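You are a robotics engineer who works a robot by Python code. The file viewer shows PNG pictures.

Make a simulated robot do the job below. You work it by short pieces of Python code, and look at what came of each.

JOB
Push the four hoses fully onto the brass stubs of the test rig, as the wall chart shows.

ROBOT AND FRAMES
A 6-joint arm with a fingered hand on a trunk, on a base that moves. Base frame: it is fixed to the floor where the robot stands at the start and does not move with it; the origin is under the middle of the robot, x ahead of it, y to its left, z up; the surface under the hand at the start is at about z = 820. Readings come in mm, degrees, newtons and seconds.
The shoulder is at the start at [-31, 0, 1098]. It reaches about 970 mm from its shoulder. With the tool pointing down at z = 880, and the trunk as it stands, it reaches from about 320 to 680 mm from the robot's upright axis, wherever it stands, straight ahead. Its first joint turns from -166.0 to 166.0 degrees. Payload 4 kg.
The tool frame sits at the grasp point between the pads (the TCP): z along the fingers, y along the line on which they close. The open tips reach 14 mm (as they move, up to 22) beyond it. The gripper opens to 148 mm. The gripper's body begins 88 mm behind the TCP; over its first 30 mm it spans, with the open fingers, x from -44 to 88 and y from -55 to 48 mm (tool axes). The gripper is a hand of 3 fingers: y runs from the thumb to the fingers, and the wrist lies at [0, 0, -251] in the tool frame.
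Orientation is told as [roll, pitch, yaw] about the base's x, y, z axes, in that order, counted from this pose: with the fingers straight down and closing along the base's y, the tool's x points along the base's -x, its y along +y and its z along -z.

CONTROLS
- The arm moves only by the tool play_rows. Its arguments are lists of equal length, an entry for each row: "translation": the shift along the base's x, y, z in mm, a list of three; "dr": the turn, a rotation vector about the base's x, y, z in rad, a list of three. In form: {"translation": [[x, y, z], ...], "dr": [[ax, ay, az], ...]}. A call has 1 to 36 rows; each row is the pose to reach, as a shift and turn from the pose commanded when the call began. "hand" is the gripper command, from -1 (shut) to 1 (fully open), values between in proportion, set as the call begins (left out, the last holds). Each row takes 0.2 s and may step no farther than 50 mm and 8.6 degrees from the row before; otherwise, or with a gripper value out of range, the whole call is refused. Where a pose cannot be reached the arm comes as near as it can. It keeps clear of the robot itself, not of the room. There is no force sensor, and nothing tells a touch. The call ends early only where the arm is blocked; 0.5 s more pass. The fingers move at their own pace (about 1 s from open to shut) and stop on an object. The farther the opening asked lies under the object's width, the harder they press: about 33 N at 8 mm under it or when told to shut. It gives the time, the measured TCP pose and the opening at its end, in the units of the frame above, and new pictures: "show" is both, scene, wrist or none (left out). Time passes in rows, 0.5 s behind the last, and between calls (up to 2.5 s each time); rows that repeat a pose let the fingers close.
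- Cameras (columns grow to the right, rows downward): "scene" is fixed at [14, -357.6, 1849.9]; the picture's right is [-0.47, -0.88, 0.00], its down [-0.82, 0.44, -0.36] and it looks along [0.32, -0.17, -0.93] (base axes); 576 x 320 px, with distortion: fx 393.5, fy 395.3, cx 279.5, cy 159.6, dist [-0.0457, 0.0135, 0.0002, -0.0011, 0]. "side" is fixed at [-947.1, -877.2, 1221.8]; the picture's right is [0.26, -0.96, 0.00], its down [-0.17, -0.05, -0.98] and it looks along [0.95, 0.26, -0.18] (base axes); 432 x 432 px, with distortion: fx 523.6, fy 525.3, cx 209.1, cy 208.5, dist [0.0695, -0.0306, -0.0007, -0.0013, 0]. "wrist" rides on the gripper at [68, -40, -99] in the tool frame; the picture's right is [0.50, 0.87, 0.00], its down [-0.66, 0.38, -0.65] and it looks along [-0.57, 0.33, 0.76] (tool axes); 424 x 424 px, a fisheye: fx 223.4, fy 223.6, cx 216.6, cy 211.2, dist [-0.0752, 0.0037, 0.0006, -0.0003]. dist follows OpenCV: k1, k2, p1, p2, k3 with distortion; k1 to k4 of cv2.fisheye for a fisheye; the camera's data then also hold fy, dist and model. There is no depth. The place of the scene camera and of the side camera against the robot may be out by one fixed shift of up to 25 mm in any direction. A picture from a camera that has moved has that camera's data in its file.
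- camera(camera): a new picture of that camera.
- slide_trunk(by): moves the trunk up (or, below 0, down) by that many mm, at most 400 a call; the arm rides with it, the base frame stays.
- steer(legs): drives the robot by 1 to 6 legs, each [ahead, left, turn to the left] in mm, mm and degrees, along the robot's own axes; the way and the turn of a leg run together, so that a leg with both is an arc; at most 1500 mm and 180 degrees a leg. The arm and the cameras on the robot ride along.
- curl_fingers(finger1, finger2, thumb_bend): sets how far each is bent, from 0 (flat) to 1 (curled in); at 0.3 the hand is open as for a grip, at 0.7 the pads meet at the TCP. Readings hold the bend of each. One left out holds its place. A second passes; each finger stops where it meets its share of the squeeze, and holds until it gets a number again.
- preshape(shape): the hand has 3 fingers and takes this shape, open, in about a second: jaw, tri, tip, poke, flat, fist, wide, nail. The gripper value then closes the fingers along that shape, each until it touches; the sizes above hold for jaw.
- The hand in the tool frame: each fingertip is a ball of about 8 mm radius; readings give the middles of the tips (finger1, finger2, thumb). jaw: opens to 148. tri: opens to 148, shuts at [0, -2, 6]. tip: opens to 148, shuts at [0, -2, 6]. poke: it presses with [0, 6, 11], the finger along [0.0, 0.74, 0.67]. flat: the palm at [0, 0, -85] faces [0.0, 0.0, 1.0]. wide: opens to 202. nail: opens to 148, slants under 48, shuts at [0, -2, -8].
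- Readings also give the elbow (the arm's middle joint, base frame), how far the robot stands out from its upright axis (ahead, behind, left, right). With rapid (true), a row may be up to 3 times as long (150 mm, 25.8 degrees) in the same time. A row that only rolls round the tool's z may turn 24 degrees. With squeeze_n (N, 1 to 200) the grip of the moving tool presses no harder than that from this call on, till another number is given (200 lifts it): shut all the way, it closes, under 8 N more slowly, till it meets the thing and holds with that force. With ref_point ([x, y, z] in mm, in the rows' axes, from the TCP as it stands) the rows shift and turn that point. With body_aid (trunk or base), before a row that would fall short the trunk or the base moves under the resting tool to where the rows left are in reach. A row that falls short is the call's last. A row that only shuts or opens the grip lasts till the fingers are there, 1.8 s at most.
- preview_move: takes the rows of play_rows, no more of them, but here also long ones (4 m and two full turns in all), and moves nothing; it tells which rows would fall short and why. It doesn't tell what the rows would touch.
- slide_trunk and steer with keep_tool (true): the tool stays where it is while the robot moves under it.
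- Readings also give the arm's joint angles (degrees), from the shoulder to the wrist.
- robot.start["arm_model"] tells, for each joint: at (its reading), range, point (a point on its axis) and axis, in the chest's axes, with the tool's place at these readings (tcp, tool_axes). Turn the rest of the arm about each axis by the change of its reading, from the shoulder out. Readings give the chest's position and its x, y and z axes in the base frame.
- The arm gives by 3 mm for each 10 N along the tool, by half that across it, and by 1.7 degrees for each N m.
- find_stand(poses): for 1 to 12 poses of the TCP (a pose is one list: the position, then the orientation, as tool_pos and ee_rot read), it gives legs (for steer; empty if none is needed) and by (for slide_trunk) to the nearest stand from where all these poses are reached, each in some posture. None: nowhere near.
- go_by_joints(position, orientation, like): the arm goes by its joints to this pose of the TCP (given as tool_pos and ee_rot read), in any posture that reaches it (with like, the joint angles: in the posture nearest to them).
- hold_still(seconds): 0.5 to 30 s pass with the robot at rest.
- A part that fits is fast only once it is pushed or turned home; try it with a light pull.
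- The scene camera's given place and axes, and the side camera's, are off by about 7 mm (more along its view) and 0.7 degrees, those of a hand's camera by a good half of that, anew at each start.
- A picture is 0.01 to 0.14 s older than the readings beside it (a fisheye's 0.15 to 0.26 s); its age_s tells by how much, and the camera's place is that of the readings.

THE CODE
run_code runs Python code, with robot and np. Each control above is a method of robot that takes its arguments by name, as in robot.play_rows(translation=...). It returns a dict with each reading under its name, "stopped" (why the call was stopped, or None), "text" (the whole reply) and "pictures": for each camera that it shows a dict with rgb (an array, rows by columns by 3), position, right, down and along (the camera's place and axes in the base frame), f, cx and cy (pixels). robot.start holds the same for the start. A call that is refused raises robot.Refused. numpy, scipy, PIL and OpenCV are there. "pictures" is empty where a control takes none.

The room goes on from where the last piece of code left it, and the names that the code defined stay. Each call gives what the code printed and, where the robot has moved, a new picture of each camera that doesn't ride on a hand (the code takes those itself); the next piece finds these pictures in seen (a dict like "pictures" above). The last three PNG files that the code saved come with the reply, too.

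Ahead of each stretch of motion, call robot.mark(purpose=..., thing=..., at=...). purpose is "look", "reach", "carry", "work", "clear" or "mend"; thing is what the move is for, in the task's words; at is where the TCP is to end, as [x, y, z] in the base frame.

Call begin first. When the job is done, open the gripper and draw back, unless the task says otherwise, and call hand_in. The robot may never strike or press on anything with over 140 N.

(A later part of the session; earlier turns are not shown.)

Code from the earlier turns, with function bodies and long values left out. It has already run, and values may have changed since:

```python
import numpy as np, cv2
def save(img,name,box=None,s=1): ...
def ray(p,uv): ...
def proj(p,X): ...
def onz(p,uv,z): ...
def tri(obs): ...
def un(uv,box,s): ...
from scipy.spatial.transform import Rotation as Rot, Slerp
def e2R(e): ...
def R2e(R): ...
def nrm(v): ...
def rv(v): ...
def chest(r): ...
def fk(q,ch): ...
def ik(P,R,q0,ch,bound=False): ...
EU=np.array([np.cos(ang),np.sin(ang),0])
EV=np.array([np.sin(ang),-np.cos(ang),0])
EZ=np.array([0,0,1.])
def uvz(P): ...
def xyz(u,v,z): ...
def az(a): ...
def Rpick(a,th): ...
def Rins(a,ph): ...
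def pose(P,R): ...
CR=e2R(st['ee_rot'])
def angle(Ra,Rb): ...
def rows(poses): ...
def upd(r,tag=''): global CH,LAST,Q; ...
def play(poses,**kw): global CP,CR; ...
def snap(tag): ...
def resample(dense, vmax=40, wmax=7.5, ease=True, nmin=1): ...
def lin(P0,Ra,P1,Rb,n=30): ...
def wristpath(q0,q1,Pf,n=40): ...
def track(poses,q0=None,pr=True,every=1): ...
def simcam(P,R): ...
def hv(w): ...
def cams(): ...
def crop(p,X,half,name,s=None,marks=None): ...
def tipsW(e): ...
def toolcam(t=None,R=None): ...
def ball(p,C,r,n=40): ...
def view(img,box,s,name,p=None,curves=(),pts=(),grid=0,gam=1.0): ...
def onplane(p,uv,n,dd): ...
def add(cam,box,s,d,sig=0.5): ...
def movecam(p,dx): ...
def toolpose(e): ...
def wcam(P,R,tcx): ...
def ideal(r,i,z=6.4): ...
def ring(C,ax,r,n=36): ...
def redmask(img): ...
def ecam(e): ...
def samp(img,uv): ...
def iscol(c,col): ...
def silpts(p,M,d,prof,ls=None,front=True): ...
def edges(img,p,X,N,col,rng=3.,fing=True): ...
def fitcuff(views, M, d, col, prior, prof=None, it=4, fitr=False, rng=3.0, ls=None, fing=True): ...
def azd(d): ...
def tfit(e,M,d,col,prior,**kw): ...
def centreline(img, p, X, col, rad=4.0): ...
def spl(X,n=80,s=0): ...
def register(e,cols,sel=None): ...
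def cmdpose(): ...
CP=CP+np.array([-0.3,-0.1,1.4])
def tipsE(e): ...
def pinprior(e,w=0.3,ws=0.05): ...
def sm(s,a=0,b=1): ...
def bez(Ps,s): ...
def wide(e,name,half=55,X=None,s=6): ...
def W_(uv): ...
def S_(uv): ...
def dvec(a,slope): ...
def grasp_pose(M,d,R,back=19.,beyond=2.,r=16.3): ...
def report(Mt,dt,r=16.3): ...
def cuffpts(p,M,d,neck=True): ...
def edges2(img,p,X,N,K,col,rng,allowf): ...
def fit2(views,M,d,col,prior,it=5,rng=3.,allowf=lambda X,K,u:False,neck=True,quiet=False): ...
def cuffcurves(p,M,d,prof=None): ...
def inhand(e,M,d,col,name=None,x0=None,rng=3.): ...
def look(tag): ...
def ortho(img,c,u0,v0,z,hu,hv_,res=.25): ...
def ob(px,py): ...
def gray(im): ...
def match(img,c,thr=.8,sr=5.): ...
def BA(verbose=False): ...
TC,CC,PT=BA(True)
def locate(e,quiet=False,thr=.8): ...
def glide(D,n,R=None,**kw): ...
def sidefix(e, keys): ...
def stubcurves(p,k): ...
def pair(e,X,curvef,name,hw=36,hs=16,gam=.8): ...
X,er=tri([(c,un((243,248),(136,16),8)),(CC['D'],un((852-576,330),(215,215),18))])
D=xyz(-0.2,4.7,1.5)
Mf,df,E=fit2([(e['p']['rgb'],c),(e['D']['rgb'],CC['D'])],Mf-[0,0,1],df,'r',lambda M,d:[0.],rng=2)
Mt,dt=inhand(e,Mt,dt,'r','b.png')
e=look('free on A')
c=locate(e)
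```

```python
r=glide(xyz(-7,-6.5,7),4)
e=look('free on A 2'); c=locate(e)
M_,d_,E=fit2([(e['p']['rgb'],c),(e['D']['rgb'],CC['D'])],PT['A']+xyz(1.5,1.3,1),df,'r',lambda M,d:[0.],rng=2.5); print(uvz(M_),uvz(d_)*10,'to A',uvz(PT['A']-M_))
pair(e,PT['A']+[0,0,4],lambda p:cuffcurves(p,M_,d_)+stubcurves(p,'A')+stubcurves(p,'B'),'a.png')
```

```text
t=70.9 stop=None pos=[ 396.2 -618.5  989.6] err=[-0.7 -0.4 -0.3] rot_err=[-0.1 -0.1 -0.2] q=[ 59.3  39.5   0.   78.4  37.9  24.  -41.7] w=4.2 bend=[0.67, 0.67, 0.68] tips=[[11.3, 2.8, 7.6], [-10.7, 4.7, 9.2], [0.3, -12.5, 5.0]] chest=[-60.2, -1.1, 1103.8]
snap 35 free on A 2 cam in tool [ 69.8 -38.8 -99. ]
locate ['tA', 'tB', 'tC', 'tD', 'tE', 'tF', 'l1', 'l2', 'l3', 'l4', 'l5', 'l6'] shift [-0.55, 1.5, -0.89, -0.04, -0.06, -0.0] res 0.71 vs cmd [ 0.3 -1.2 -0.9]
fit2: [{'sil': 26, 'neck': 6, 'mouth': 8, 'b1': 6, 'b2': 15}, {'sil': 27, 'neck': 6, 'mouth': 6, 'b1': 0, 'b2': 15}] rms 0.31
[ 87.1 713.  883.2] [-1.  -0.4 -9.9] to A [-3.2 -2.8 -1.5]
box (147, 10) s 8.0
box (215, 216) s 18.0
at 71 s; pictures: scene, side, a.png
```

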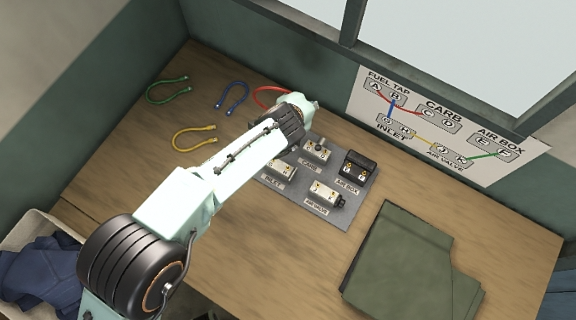

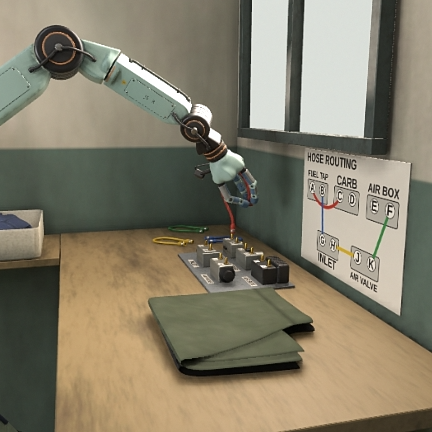

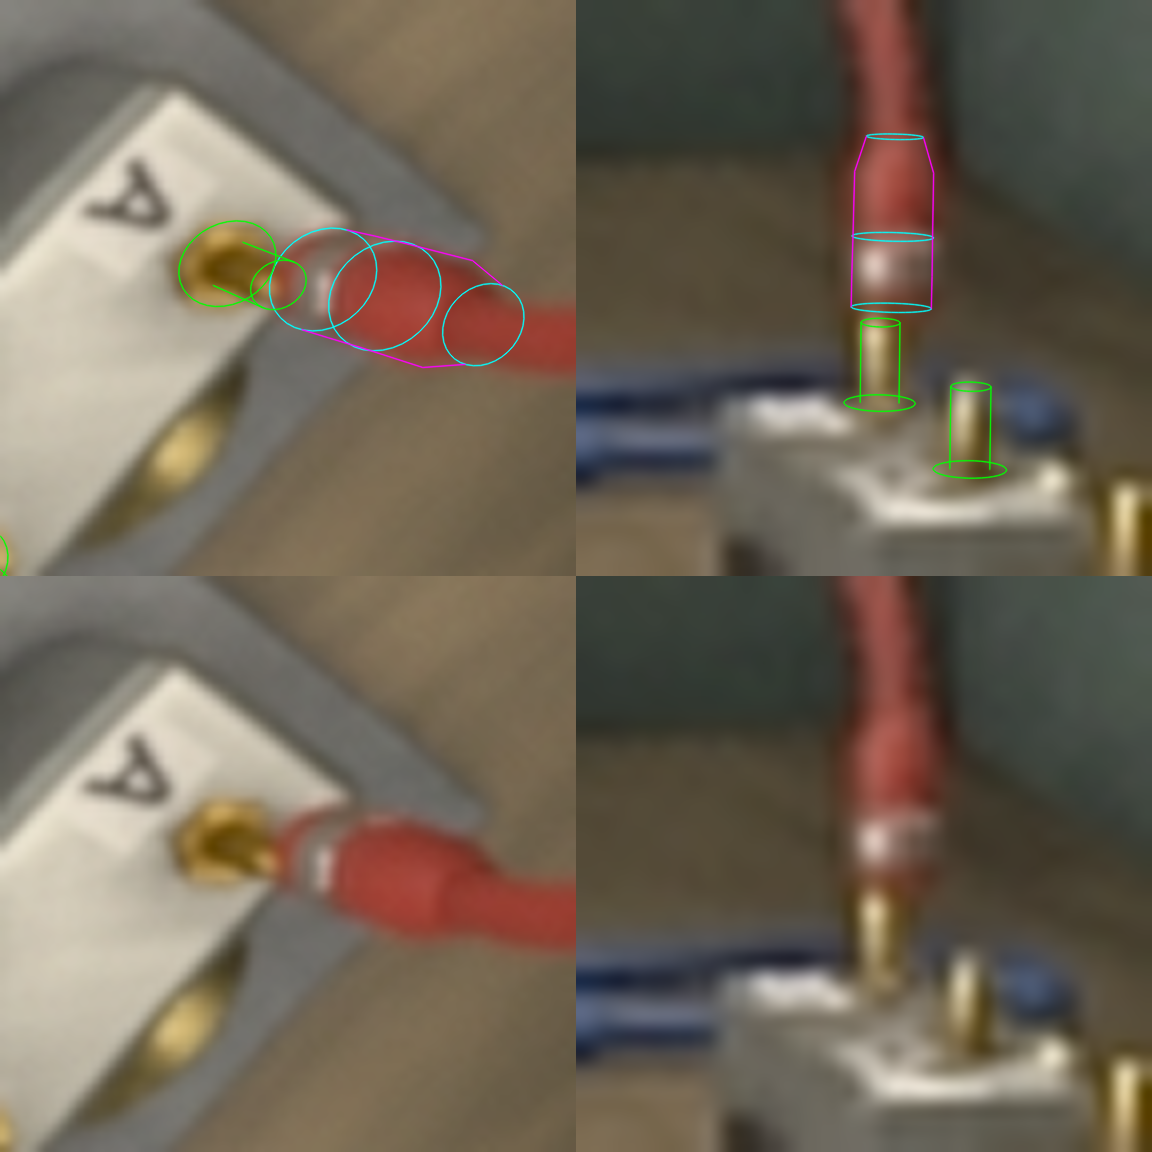

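```python
r=glide(xyz(-10,-9,2),5)
e=look('free on A 3'); c=locate(e)
M_,d_,E=fit2([(e['p']['rgb'],c),(e['D']['rgb'],CC['D'])],PT['A']+xyz(1.5,1.3,1),df,'r',lambda M,d:[0.],rng=2.5); print(uvz(M_),uvz(d_)*10,'to A',uvz(PT['A']-M_))
pair(e,PT['A']+[0,0,4],lambda p:cuffcurves(p,M_,d_)+stubcurves(p,'A')+stubcurves(p,'B'),'a.png')
```

```text
t=72.2 stop=None pos=[ 383.7 -615.1  992.1] err=[0.  0.4 0.2] rot_err=[-0.1 -0.1 -0.2] q=[ 60.4  38.1   0.   80.9  40.6  23.7 -45.1] w=4.2 bend=[0.67, 0.67, 0.68] tips=[[11.3, 2.8, 7.6], [-10.7, 4.7, 9.2], [0.3, -12.5, 5.0]] chest=[-60.2, -1.2, 1103.8]
snap 36 free on A 3 cam in tool [ 65.8 -39.7 -99.9]
locate ['tA', 'tB', 'tC', 'tD', 'tE', 'tF', 'tH', 'l1', 'l2', 'l3', 'l4', 'l5', 'l6'] shift [0.88, 1.89, -0.32, -0.03, -0.11, -0.04] res 0.58 vs cmd [ 0.6 -1.1  0.3]
fit2: [{'sil': 26, 'neck': 6, 'mouth': 7, 'b1': 5, 'b2': 15}, {'sil': 26, 'neck': 6, 'mouth': 0, 'b1': 0, 'b2': 15}] rms 0.21
[ 86.4 712.4 883.7] [ -0.2  -0.2 -10. ] to A [-2.5 -2.2 -2. ]
box (161, 7) s 8.0
box (215, 216) s 18.0
at 72 s; pictures: scene, side, a.png
```

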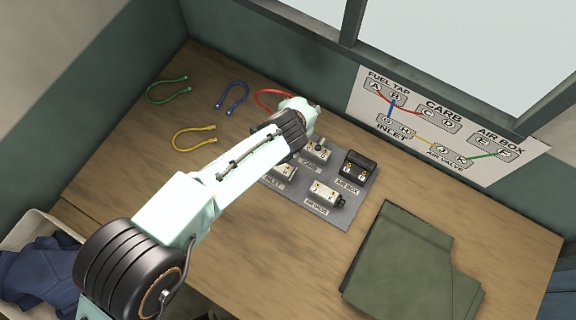

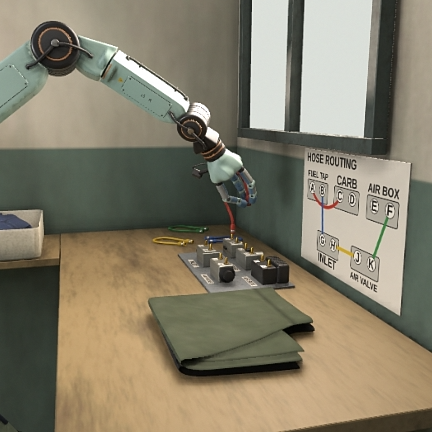

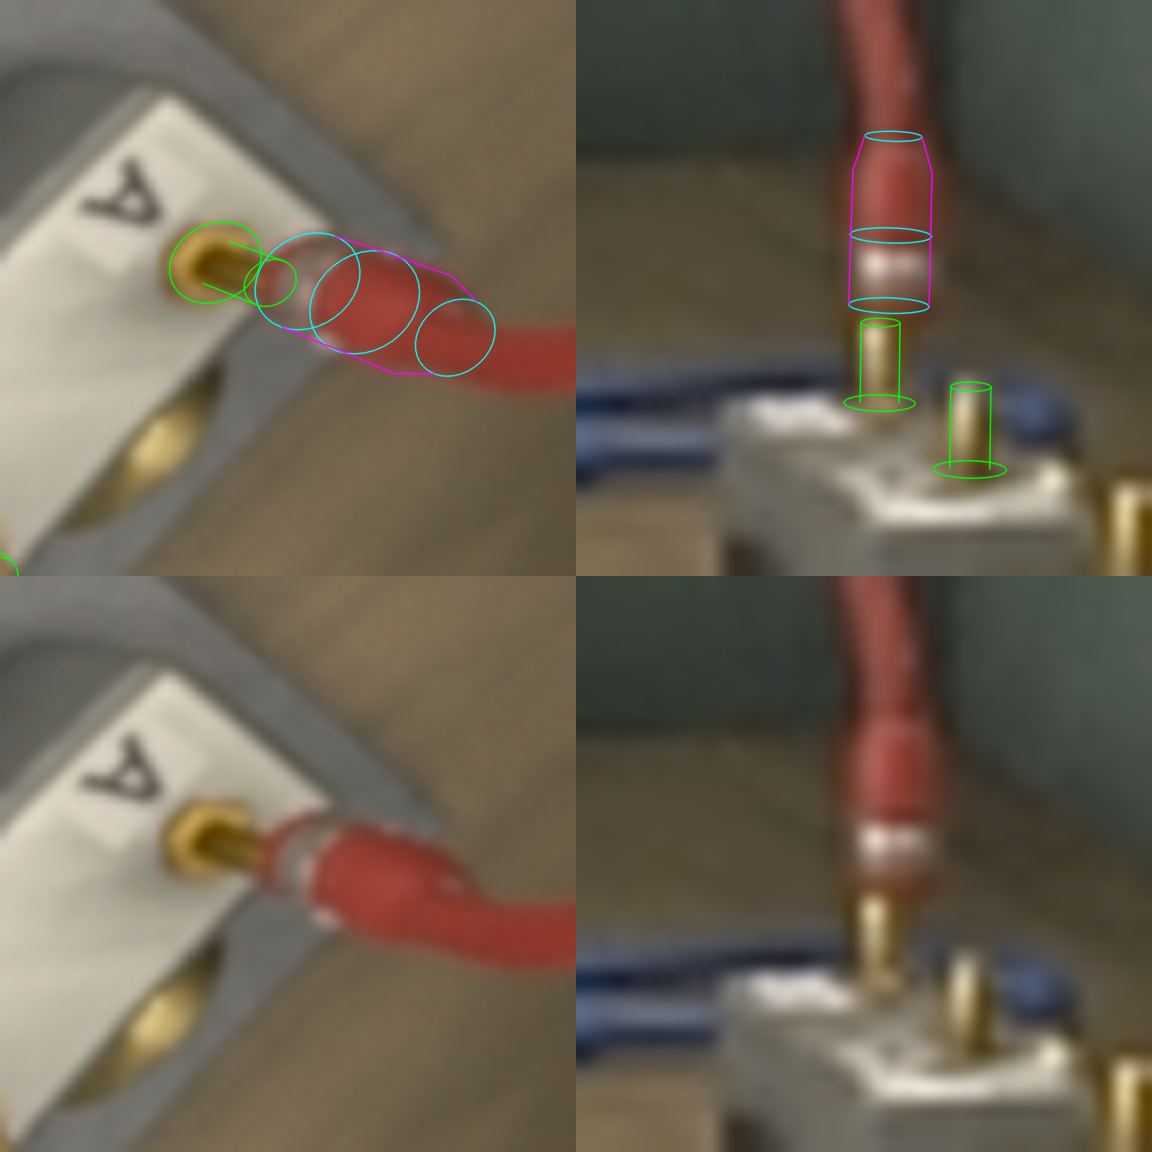

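```python
r=glide(xyz(-9,-8,0),5)
e=look('free on A 4'); c=locate(e)
M_,d_,E=fit2([(e['p']['rgb'],c),(e['D']['rgb'],CC['D'])],PT['A']+xyz(1.,1.,1),d_,'r',lambda M,d:[0.],rng=2.5); print(uvz(M_),uvz(d_)*10,'to A',uvz(PT['A']-M_))
pair(e,PT['A']+[0,0,4],lambda p:cuffcurves(p,M_,d_)+stubcurves(p,'A')+stubcurves(p,'B'),'a.png')
```

```text
t=73.5 stop=None pos=[ 372.  -614.   991.6] err=[ 0.2 -0.7 -0.3] rot_err=[-0.1  0.  -0.3] q=[ 61.2  37.1   0.   83.1  43.2  23.3 -48.5] w=4.2 bend=[0.67, 0.67, 0.68] tips=[[11.3, 2.8, 7.6], [-10.7, 4.7, 9.2], [0.3, -12.5, 5.0]] chest=[-60.2, -1.1, 1103.8]
snap 37 free on A 4 cam in tool [ 68.6 -40.8 -99.5]
locate ['tB', 'tC', 'tD', 'tE', 'tF', 'tH', 'tJ', 'tK', 'l1', 'l2', 'l3', 'l4', 'l5', 'l6'] shift [-0.61, 1.18, 0.12, 0.03, -0.03, 0.02] res 0.25 vs cmd [-0.1 -1.1 -0.2]
fit2: [{'sil': 11, 'neck': 0, 'mouth': 0, 'b1': 0, 'b2': 3}, {'sil': 32, 'neck': 6, 'mouth': 3, 'b1': 0, 'b2': 5}] rms 0.52
[ 81.6 697.1 903.1] [ 0.3  2.5 -9.7] to A [  2.3  13.1 -21.4]
box (175, 4) s 8.0
box (215, 216) s 18.0
at 75 s; pictures: scene, side, a.png
```

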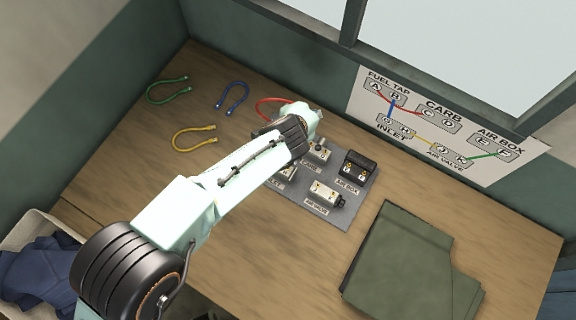

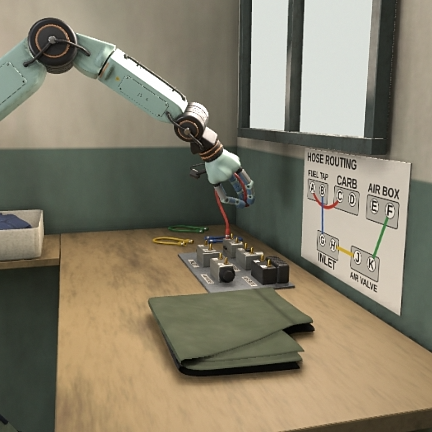

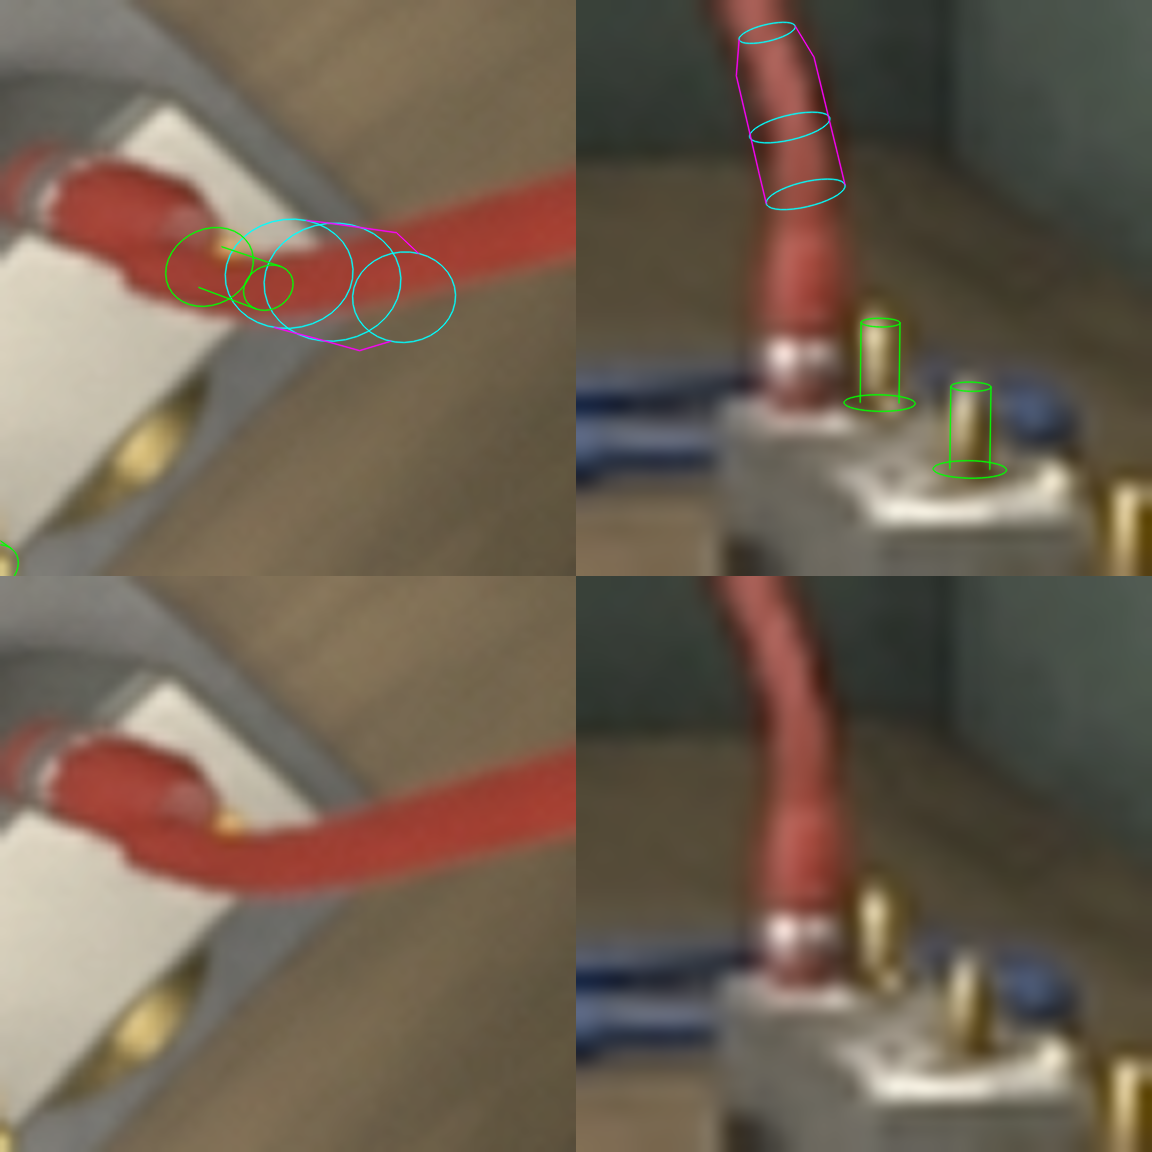

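```python
import inspect, time
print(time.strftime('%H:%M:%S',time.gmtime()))
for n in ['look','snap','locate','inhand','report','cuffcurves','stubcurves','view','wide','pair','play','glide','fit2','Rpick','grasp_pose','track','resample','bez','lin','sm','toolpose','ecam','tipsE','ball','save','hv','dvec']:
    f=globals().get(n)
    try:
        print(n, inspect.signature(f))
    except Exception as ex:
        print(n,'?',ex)
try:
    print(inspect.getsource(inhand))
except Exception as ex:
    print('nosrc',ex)
e=look('resume')
print(e.keys())
print(CP,uvz(CP))
from PIL import Image
Image.fromarray(e['rgb'] if 'rgb' in e else e['img']).resize((1060,1060),Image.LANCZOS).save('w.png')
```

```text
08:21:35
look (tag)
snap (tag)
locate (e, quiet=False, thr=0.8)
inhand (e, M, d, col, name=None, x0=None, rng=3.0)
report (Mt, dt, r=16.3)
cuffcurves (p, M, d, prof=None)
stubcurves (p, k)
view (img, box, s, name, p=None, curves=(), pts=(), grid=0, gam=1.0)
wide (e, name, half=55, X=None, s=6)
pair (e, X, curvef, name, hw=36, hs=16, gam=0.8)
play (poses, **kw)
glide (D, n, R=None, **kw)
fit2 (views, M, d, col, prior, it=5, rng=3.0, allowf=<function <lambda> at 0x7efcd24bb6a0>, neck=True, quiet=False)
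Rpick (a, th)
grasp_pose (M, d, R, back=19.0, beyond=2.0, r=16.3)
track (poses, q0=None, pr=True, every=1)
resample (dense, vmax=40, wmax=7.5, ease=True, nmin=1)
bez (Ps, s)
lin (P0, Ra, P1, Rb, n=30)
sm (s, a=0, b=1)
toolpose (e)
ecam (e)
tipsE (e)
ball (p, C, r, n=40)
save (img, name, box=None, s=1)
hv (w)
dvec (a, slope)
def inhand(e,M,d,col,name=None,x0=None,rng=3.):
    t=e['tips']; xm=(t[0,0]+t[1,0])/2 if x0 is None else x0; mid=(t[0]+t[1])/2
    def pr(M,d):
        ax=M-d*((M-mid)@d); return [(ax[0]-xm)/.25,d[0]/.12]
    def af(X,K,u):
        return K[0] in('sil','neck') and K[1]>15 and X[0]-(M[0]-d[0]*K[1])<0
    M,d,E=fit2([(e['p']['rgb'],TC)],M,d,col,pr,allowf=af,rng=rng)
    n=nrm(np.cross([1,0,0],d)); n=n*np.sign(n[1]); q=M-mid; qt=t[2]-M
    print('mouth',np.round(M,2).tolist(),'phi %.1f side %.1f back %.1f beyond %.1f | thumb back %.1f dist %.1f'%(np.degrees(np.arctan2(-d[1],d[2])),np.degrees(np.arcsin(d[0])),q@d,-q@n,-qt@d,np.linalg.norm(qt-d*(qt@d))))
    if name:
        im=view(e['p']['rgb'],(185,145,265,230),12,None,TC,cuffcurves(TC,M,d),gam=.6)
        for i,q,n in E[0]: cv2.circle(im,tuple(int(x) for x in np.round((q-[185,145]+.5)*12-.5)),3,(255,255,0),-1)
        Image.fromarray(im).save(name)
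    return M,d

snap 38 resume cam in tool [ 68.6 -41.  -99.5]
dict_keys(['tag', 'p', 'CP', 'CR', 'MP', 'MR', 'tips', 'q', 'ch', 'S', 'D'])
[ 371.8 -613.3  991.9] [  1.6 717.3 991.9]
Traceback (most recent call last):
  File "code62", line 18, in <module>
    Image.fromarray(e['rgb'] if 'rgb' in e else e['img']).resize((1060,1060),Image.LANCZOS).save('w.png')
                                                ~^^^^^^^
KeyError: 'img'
at 75 s; pictures: none, as the robot has not moved
```

```python
Image.fromarray(e['p']['rgb']).resize((1060,1060),Image.LANCZOS).save('w.png')
def rgbof(x): return x['rgb'] if isinstance(x,dict) else x
Image.fromarray(rgbof(e['S'])).resize((1440,800),Image.LANCZOS).save('s.png')
Image.fromarray(rgbof(e['D'])).resize((1080,1080),Image.LANCZOS).save('d.png')
```

```text
at 75 s; pictures: w.png, s.png, d.png
```

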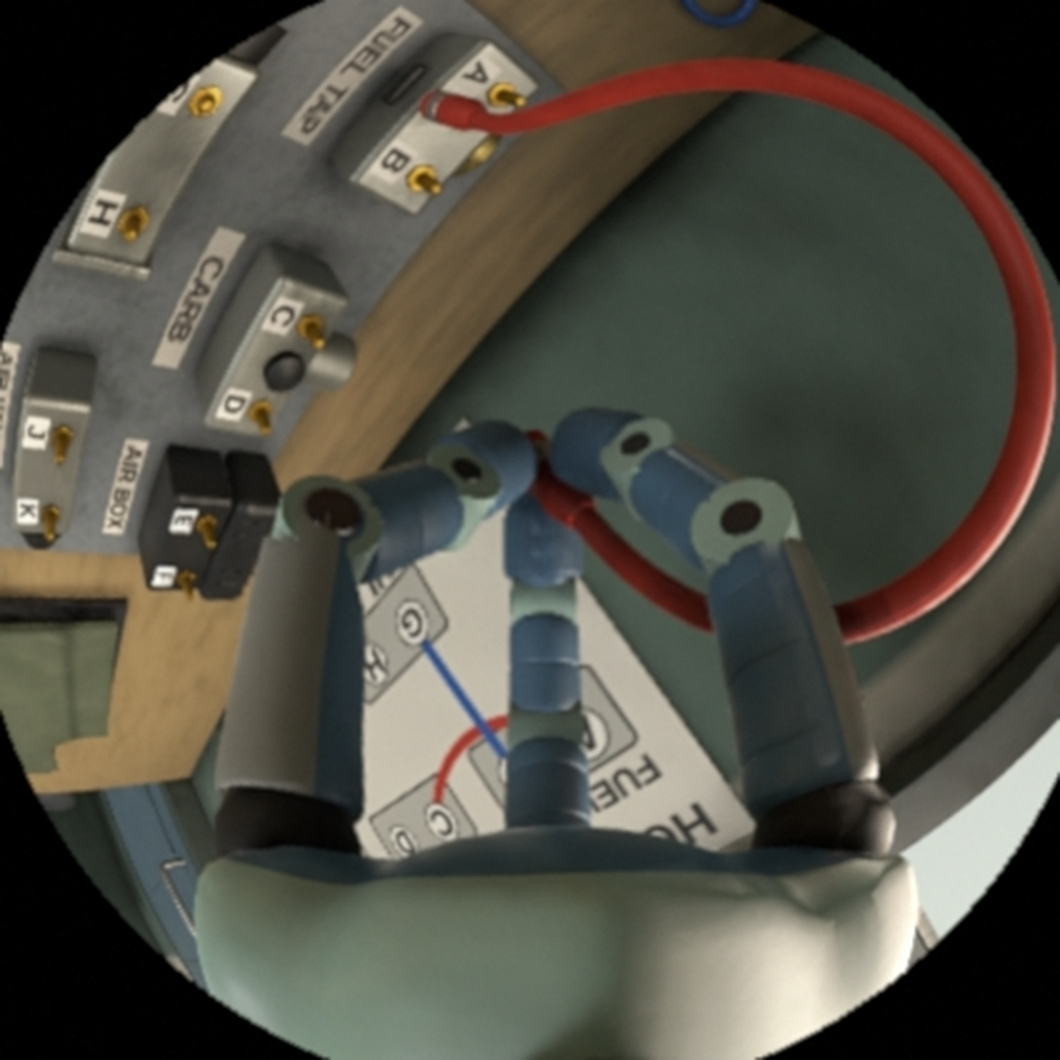

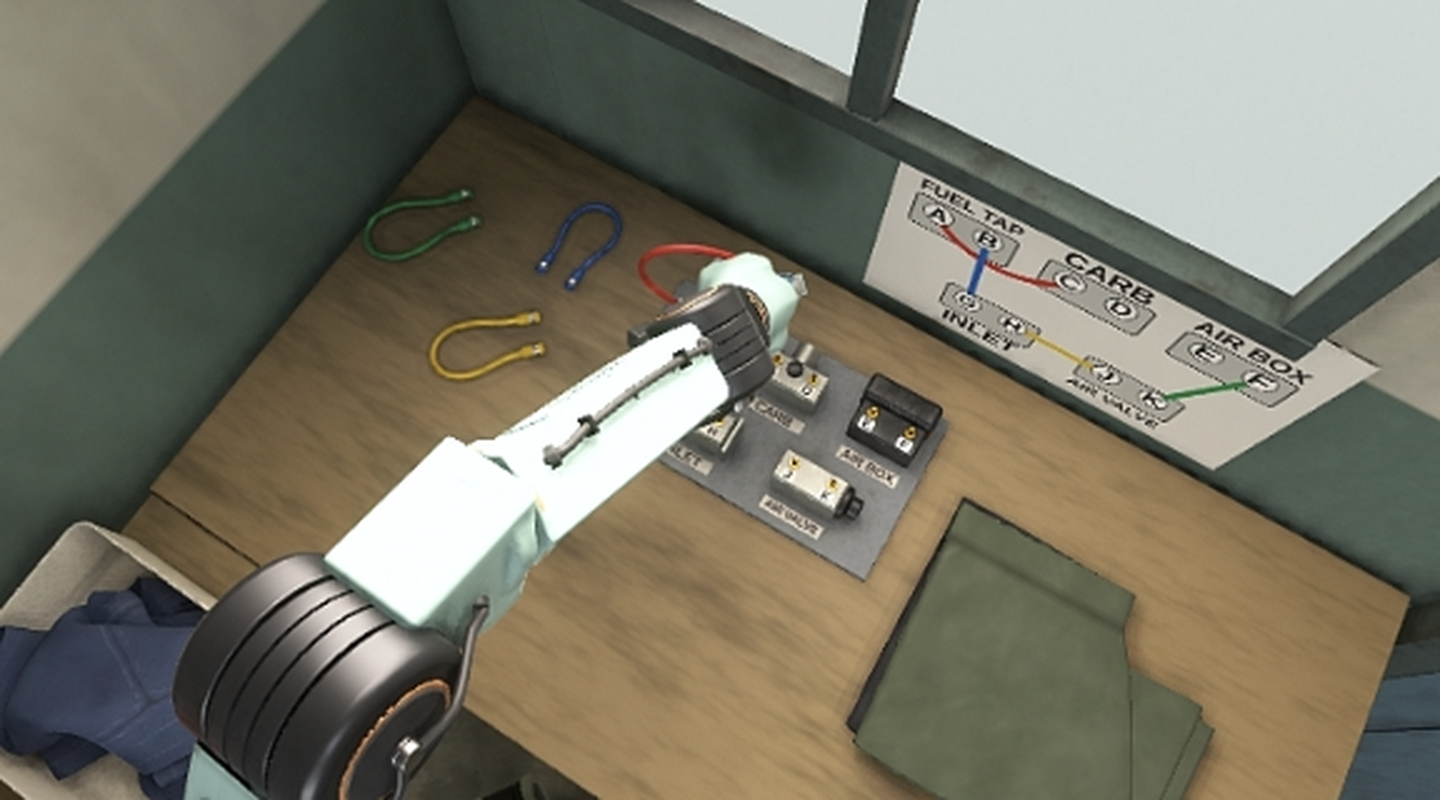

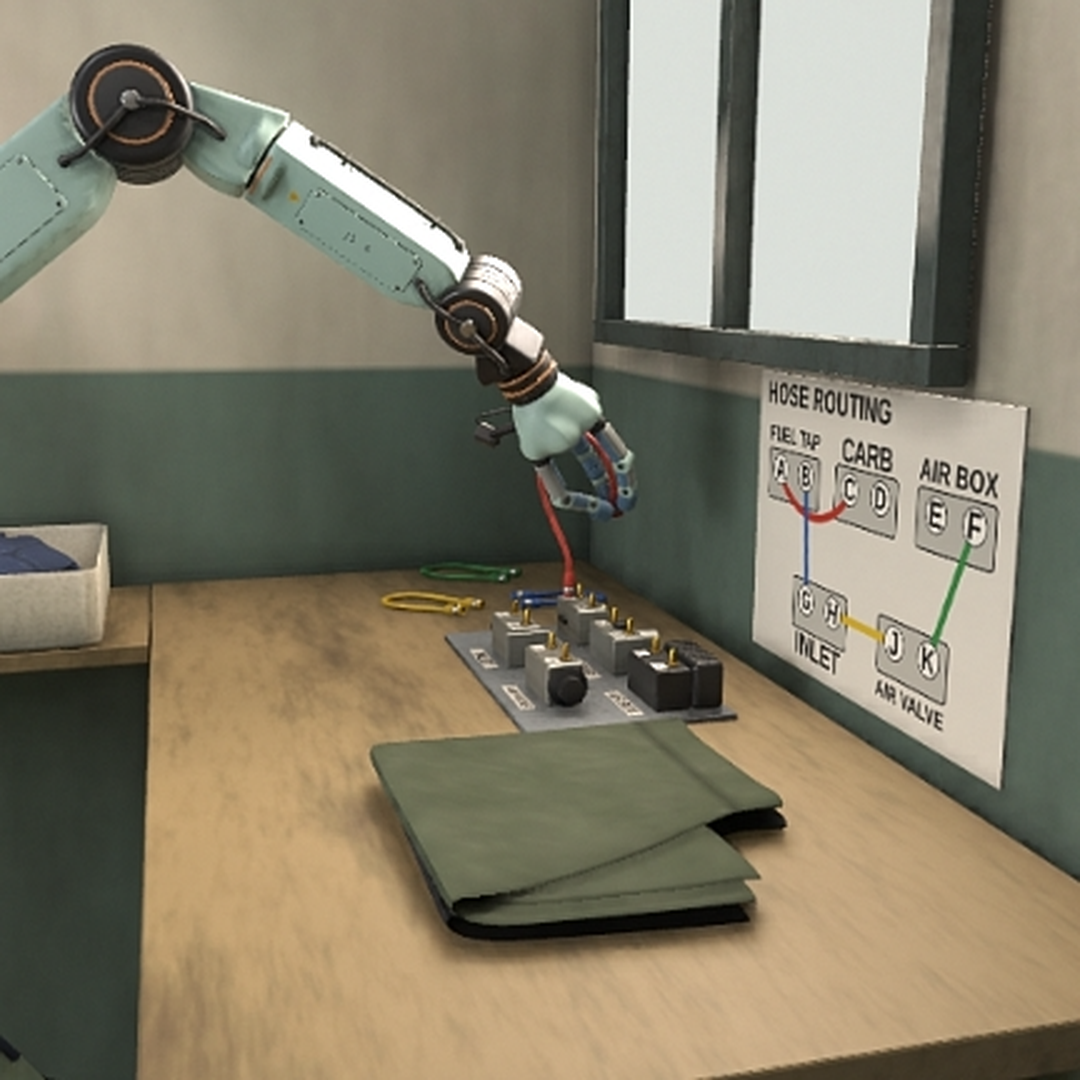

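```python
locate(e)
print(Mt,dt)
Mt,dt=inhand(e,Mt,dt,'r','h.png')
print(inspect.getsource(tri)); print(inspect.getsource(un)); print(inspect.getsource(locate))
a=view(e['p']['rgb'],(150,10,230,90),8,None,gam=.8)
b=view(e['D']['rgb'],(208,212,248,252),16,None,gam=.8)
Image.fromarray(np.hstack([a,b])).save('w.png')
```

```text
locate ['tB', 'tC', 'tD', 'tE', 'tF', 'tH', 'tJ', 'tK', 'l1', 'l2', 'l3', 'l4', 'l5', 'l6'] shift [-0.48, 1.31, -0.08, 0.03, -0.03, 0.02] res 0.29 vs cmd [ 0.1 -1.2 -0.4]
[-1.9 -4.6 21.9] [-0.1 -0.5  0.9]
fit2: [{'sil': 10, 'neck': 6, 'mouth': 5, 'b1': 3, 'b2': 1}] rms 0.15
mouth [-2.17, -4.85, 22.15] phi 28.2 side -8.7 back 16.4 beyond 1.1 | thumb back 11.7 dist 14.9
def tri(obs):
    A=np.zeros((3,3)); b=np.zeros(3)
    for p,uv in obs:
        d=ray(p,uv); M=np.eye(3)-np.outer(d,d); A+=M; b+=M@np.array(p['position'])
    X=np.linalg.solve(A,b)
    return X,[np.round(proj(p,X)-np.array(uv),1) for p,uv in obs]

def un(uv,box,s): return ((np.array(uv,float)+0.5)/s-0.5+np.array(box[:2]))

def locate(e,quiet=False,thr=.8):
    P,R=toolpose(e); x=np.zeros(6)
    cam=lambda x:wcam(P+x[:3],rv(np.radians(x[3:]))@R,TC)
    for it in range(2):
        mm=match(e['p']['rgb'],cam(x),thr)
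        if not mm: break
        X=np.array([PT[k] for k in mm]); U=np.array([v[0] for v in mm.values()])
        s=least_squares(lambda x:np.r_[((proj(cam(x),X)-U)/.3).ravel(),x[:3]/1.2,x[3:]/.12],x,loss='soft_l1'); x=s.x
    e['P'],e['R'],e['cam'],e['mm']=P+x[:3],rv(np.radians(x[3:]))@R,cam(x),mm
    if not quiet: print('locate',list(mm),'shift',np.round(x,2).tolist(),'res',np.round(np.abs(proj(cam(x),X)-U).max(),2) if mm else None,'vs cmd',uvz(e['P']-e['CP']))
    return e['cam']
at 75 s; pictures: h.png, w.png
```

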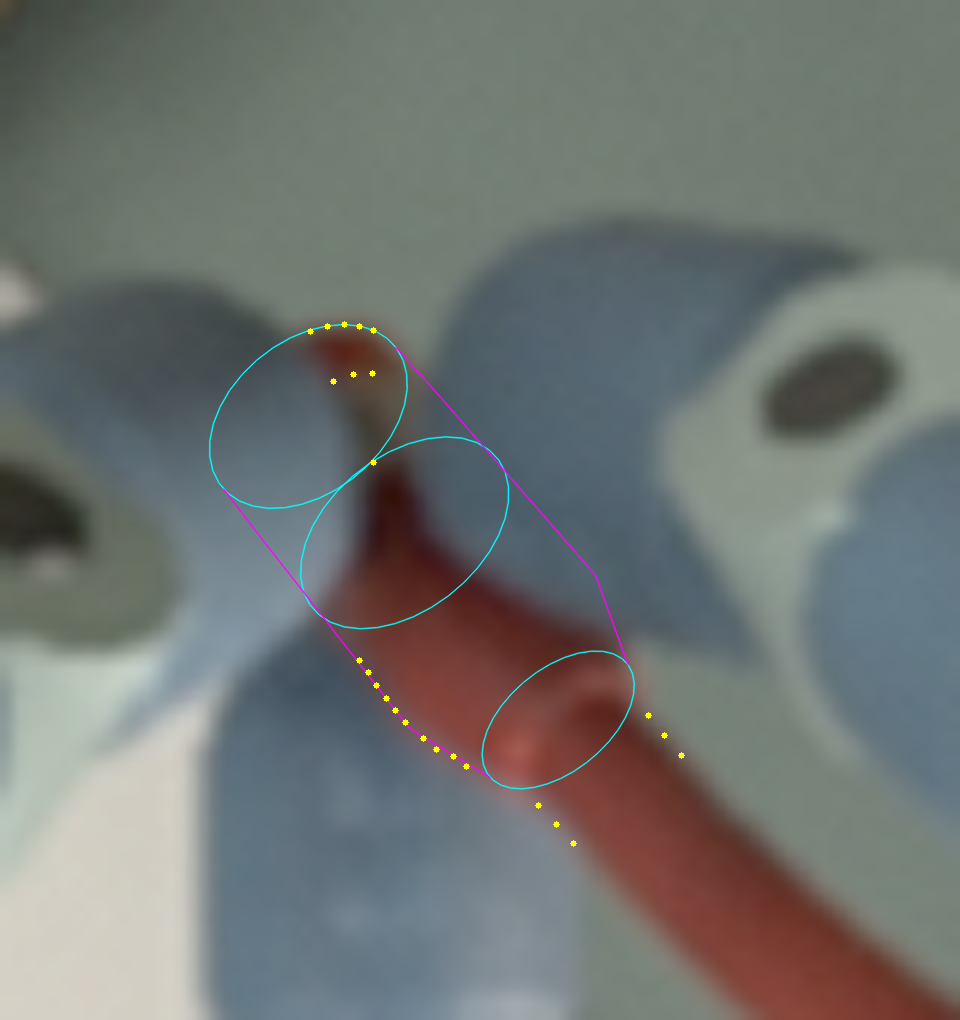

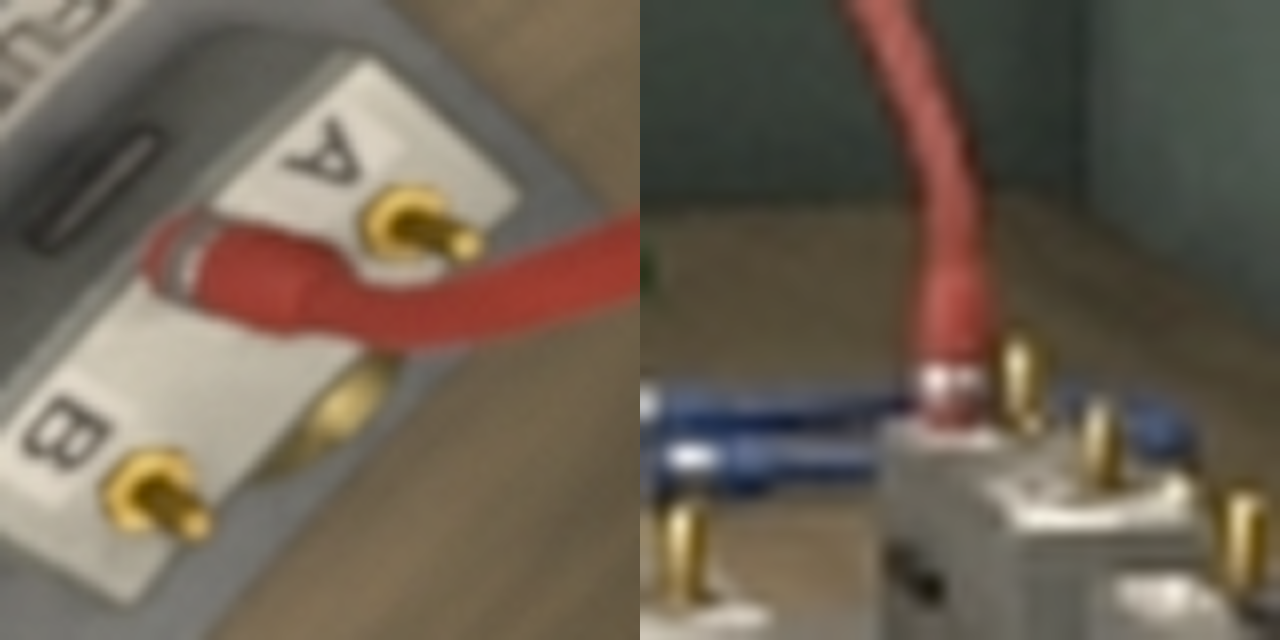

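```python
for nm,a,b in (('mouth',(185,252),(315,428)),('neck',(325,295),(315,260))):
    X,r=tri([(e['cam'],un(a,(150,10),8)),(CC['D'],un(b,(208,212),16))]); print(nm,uvz(X),r)
print(uvz(onz(e['cam'],un((185,252),(150,10),8),867)))
# hose arch: wrist + scene
img=e['p']['rgb']
W=[(510,125),(600,95),(730,72),(850,105),(960,190),(1025,320),(1020,450),(960,560),(860,620),(700,612),(620,560)]
S=[(680,300),(655,290),(645,265),(660,250),(700,250),(730,255)]
for w in W:
    uv=np.array(w)/2.5-.3; d=ray(e['cam'],uv); best=None
    # red pixels in the scene picture along the ray
    out=[]
    for t in np.arange(40,330,2.):
        X=e['cam']['position']+d*t; u=proj(CC['S'],X); c=samp(e['S']['rgb'],u[None])[0]
        if iscol(c,'r'): out.append(t)
    print(w,[uvz(e['cam']['position']+d*t).round().tolist() for t in (out[:1]+out[-1:])])
print('cuff dir',uvz(e['R']@dt*10), 'mouth',uvz(e['P']+e['R']@Mt))
```

```text
mouth [ 64.1 690.7 873.2] [array([0.8, 0.8]), array([-0.4,  0.2])]
neck [ 65.8 691.1 902.1] [array([0.8, 0.8]), array([-0.3,  0.2])]
[ 64.9 692.6 867. ]
(510, 125) []
(600, 95) [[82.0, 678.0, 952.0], [88.0, 692.0, 934.0]]
(730, 72) [[95.0, 669.0, 982.0], [140.0, 729.0, 922.0]]
(850, 105) [[91.0, 659.0, 1011.0], [119.0, 691.0, 989.0]]
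(960, 190) [[82.0, 649.0, 1032.0], [107.0, 681.0, 1022.0]]
(1025, 320) [[70.0, 643.0, 1044.0], [95.0, 683.0, 1043.0]]
(1020, 450) [[61.0, 642.0, 1050.0], [80.0, 689.0, 1054.0]]
(960, 560) [[60.0, 687.0, 1058.0], [61.0, 697.0, 1060.0]]
(860, 620) [[41.0, 697.0, 1055.0], [41.0, 707.0, 1056.0]]
(700, 612) []
(620, 560) []
cuff dir [-1.1  2.  -9.7] mouth [  1.9 726.1 971.1]
at 75 s; pictures: none, as the robot has not moved
```

```python
def alignR(R,dt,target=-EZ):
    a=R@dt; ax=np.cross(a,target); s=np.linalg.norm(ax)
    return R if s<1e-9 else rv(ax/s*np.arctan2(s,a@target))@R
def Rins(h,dt):
    return alignR(Rpick(h,-np.degrees(np.arctan2(-dt[1],dt[2]))),dt)
def over(k,R,Mt,z): 
    T=PT[k].copy(); T[2]=z; return T-R@Mt
def spline(way,n=80):
    # way: list of (P,R); smooth curve through the positions
    from scipy.interpolate import CubicSpline, PchipInterpolator
    Ps=np.array([w[0] for w in way]); d=np.r_[0,np.cumsum(np.sqrt(np.linalg.norm(np.diff(Ps,axis=0),axis=1)+1e-6+np.array([angle(a[1],b[1]) for a,b in zip(way[:-1],way[1:])])))]
    cs=CubicSpline(d,Ps,bc_type='natural'); sl=Slerp(d,Rot.from_matrix([w[1] for w in way]))
    return [(cs(s),sl(s).as_matrix()) for s in np.linspace(0,d[-1],n)]
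for h in (105,121,135):
    R=Rins(h,dt); print(h); track([(over('C',R,Mt,890),R)])
RC=Rins(121,dt); PC=over('C',RC,Mt,891)
Rm=Slerp([0,1],Rot.from_matrix([CR,RC]))
way=[(CP,CR),(xyz(12,700,1002),Rm(.15).as_matrix()),(xyz(62,678,992),Rm(.5).as_matrix()),(xyz(84,676,950),Rm(.8).as_matrix()),(xyz(55,686,926),RC),(PC+[0,0,8]+EU*20,RC),(PC,RC)]
path=resample(spline(way),vmax=24,wmax=6)
print(len(path)); track(path,every=1);
```

```text
105
0 tcp [-29.9 704.1 911.9] z [-0.   4.9 -8.7] q [59.8 43.7  0.  81.1 18.3 22.1  4.4] e 0.0 wrist [ -29.   581.1 1130.3] elb [  -0.5  290.  1318.2]
121
0 tcp [-31.6 704.2 911.9] z [ 1.3  4.7 -8.7] q [ 63.2  45.    0.   79.5  37.4  27.8 -29.7] e 0.0 wrist [ -64.7  585.7 1130.3] elb [ -18.6  294.1 1313.9]
135
0 tcp [-33.1 704.7 911.9] z [ 2.4  4.3 -8.7] q [ 65.8  47.4   0.   75.2  43.8  36.3 -48.7] e 0.0 wrist [ -93.9  597.7 1130.3] elb [ -34.6  301.6 1302.6]
13
0 tcp [  3.9 710.8 996.4] z [ 1.5  5.9 -7.9] q [ 61.1  35.9   0.   84.2  42.3  23.7 -46.7] e 0.0 wrist [ -32.7  562.6 1195.2] elb [  -0.4  257.  1358. ]
1 tcp [  14.2  698.3 1002.5] z [ 1.4  5.8 -8. ] q [ 60.1  33.9   0.   86.2  39.4  23.9 -41.4] e 0.0 wrist [ -21.5  553.5 1204. ] elb [   5.3  247.6 1367. ]
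2 tcp [  34.7  687.3 1002.4] z [ 1.4  5.6 -8.2] q [ 57.9  32.5   0.   87.5  35.   23.8 -33.3] e 0.0 wrist [   0.   547.1 1207.3] elb [  14.9  241.2 1371.8]
3 tcp [ 55.7 679.8 995.7] z [ 1.4  5.4 -8.3] q [ 55.6  32.3   0.   88.2  31.3  23.4 -26.1] e 0.0 wrist [  21.7  543.6 1203.4] elb [  24.3  239.5 1371.8]
4 tcp [ 73.5 675.5 981.3] z [ 1.3  5.3 -8.4] q [ 53.6  33.2   0.   88.3  28.7  22.7 -20.2] e 0.0 wrist [  40.   543.5 1191.7] elb [  32.3  243.1 1366.6]
5 tcp [ 83.6 675.  960.4] z [ 1.3  5.1 -8.5] q [ 52.3  35.2   0.   87.6  27.5  22.1 -16.1] e 0.0 wrist [  50.4  547.5 1173.7] elb [  37.4  252.1 1356.5]
6 tcp [ 78.7 678.4 938.6] z [ 1.3  4.9 -8.6] q [ 52.7  37.9   0.   86.3  28.4  22.3 -15. ] e 0.0 wrist [  45.7  555.6 1154.7] elb [  35.8  264.1 1343.9]
7 tcp [ 59.6 684.6 927.2] z [ 1.3  4.8 -8.7] q [ 54.6  39.9   0.   84.5  30.1  23.7 -16.3] e 0.0 wrist [  26.5  565.4 1145.3] elb [  26.8  273.8 1334.6]
8 tcp [ 37.5 691.4 923.5] z [ 1.3  4.7 -8.7] q [ 56.7  41.3   0.   82.9  31.9  24.9 -19.4] e 0.0 wrist [   4.4  572.9 1142. ] elb [  16.  280. 1329.]
9 tcp [ 15.  698.  922.6] z [ 1.3  4.7 -8.7] q [ 58.9  42.5   0.   81.4  33.4  26.2 -22.4] e 0.0 wrist [ -18.   579.5 1141. ] elb [   4.9  285.  1324.3]
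10 tcp [ -7.7 703.5 921.4] z [ 1.3  4.7 -8.7] q [ 61.1  43.6   0.   79.8  34.7  27.5 -25.2] e 0.0 wrist [ -40.8  585.  1139.8] elb [  -6.6  289.4 1319.7]
11 tcp [-24.5 704.9 916.9] z [ 1.3  4.7 -8.7] q [ 62.6  44.5   0.   79.3  36.3  28.  -27.9] e 0.0 wrist [ -57.6  586.4 1135.3] elb [ -15.   292.5 1316. ]
12 tcp [-31.6 704.2 912.9] z [ 1.3  4.7 -8.7] q [ 63.2  44.9   0.   79.5  37.3  27.8 -29.5] e 0.0 wrist [ -64.7  585.7 1131.3] elb [ -18.5  293.7 1314.4]
at 75 s; pictures: none, as the robot has not moved
```

```python
robot.mark(purpose='carry',thing='red hose to stub C',at=[float(x) for x in PC])
r=play(path)
e=look('hoverC'); locate(e)
Mt,dt=inhand(e,Mt,dt,'r','h.png')
def state(e,k):
    M=e['P']+e['R']@Mt; d=e['R']@dt
    print('mouth-stub',np.round(uvz(M)-uvz(PT[k]),2).tolist() ,'z %.1f'%M[2],'dir',np.round([d@EU,d@EV,d[2]],3).tolist())
    return M,d
M,d=state(e,'C')
Image.fromarray(e['p']['rgb']).resize((1060,1060),Image.LANCZOS).save('w.png')
wide(e,'s.png',half=55,X=xyz(40,690,900))
```

```text
t=78.0 stop=None pos=[ 334.4 -618.3  913.6] err=[-2.2  1.   0.7] rot_err=[0.1 0.2 0.2] q=[ 63.3  44.8   0.   79.4  37.   28.2 -29.4] w=4.2 bend=[0.67, 0.67, 0.68] tips=[[11.3, 2.8, 7.6], [-10.7, 4.7, 9.2], [0.3, -12.5, 5.0]] chest=[-60.3, -1.2, 1103.8]
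snap 39 hoverC cam in tool [ 69.  -38.9 -99.7]
locate ['tA', 'tB', 'tC', 'tG', 'tH', 'tJ', 'tK', 'l1', 'l2', 'l3', 'l4'] shift [3.21, 2.8, 1.05, -0.06, -0.03, -0.04] res 0.74 vs cmd [ 3.2 -2.2  2.2]
fit2: [{'sil': 15, 'neck': 4, 'mouth': 4, 'b1': 2, 'b2': 2}] rms 0.40
mouth [-1.45, -3.88, 22.15] phi 25.5 side -6.4 back 15.8 beyond 1.0 | thumb back 11.9 dist 15.2
mouth-stub [3.89, -1.36, 12.05] z 893.8 dir [0.038, 0.046, -0.998]
S box (229, 78) s 6
D box (174, 176) s 6
at 78 s; pictures: scene, side, h.png, w.png, s.png
```

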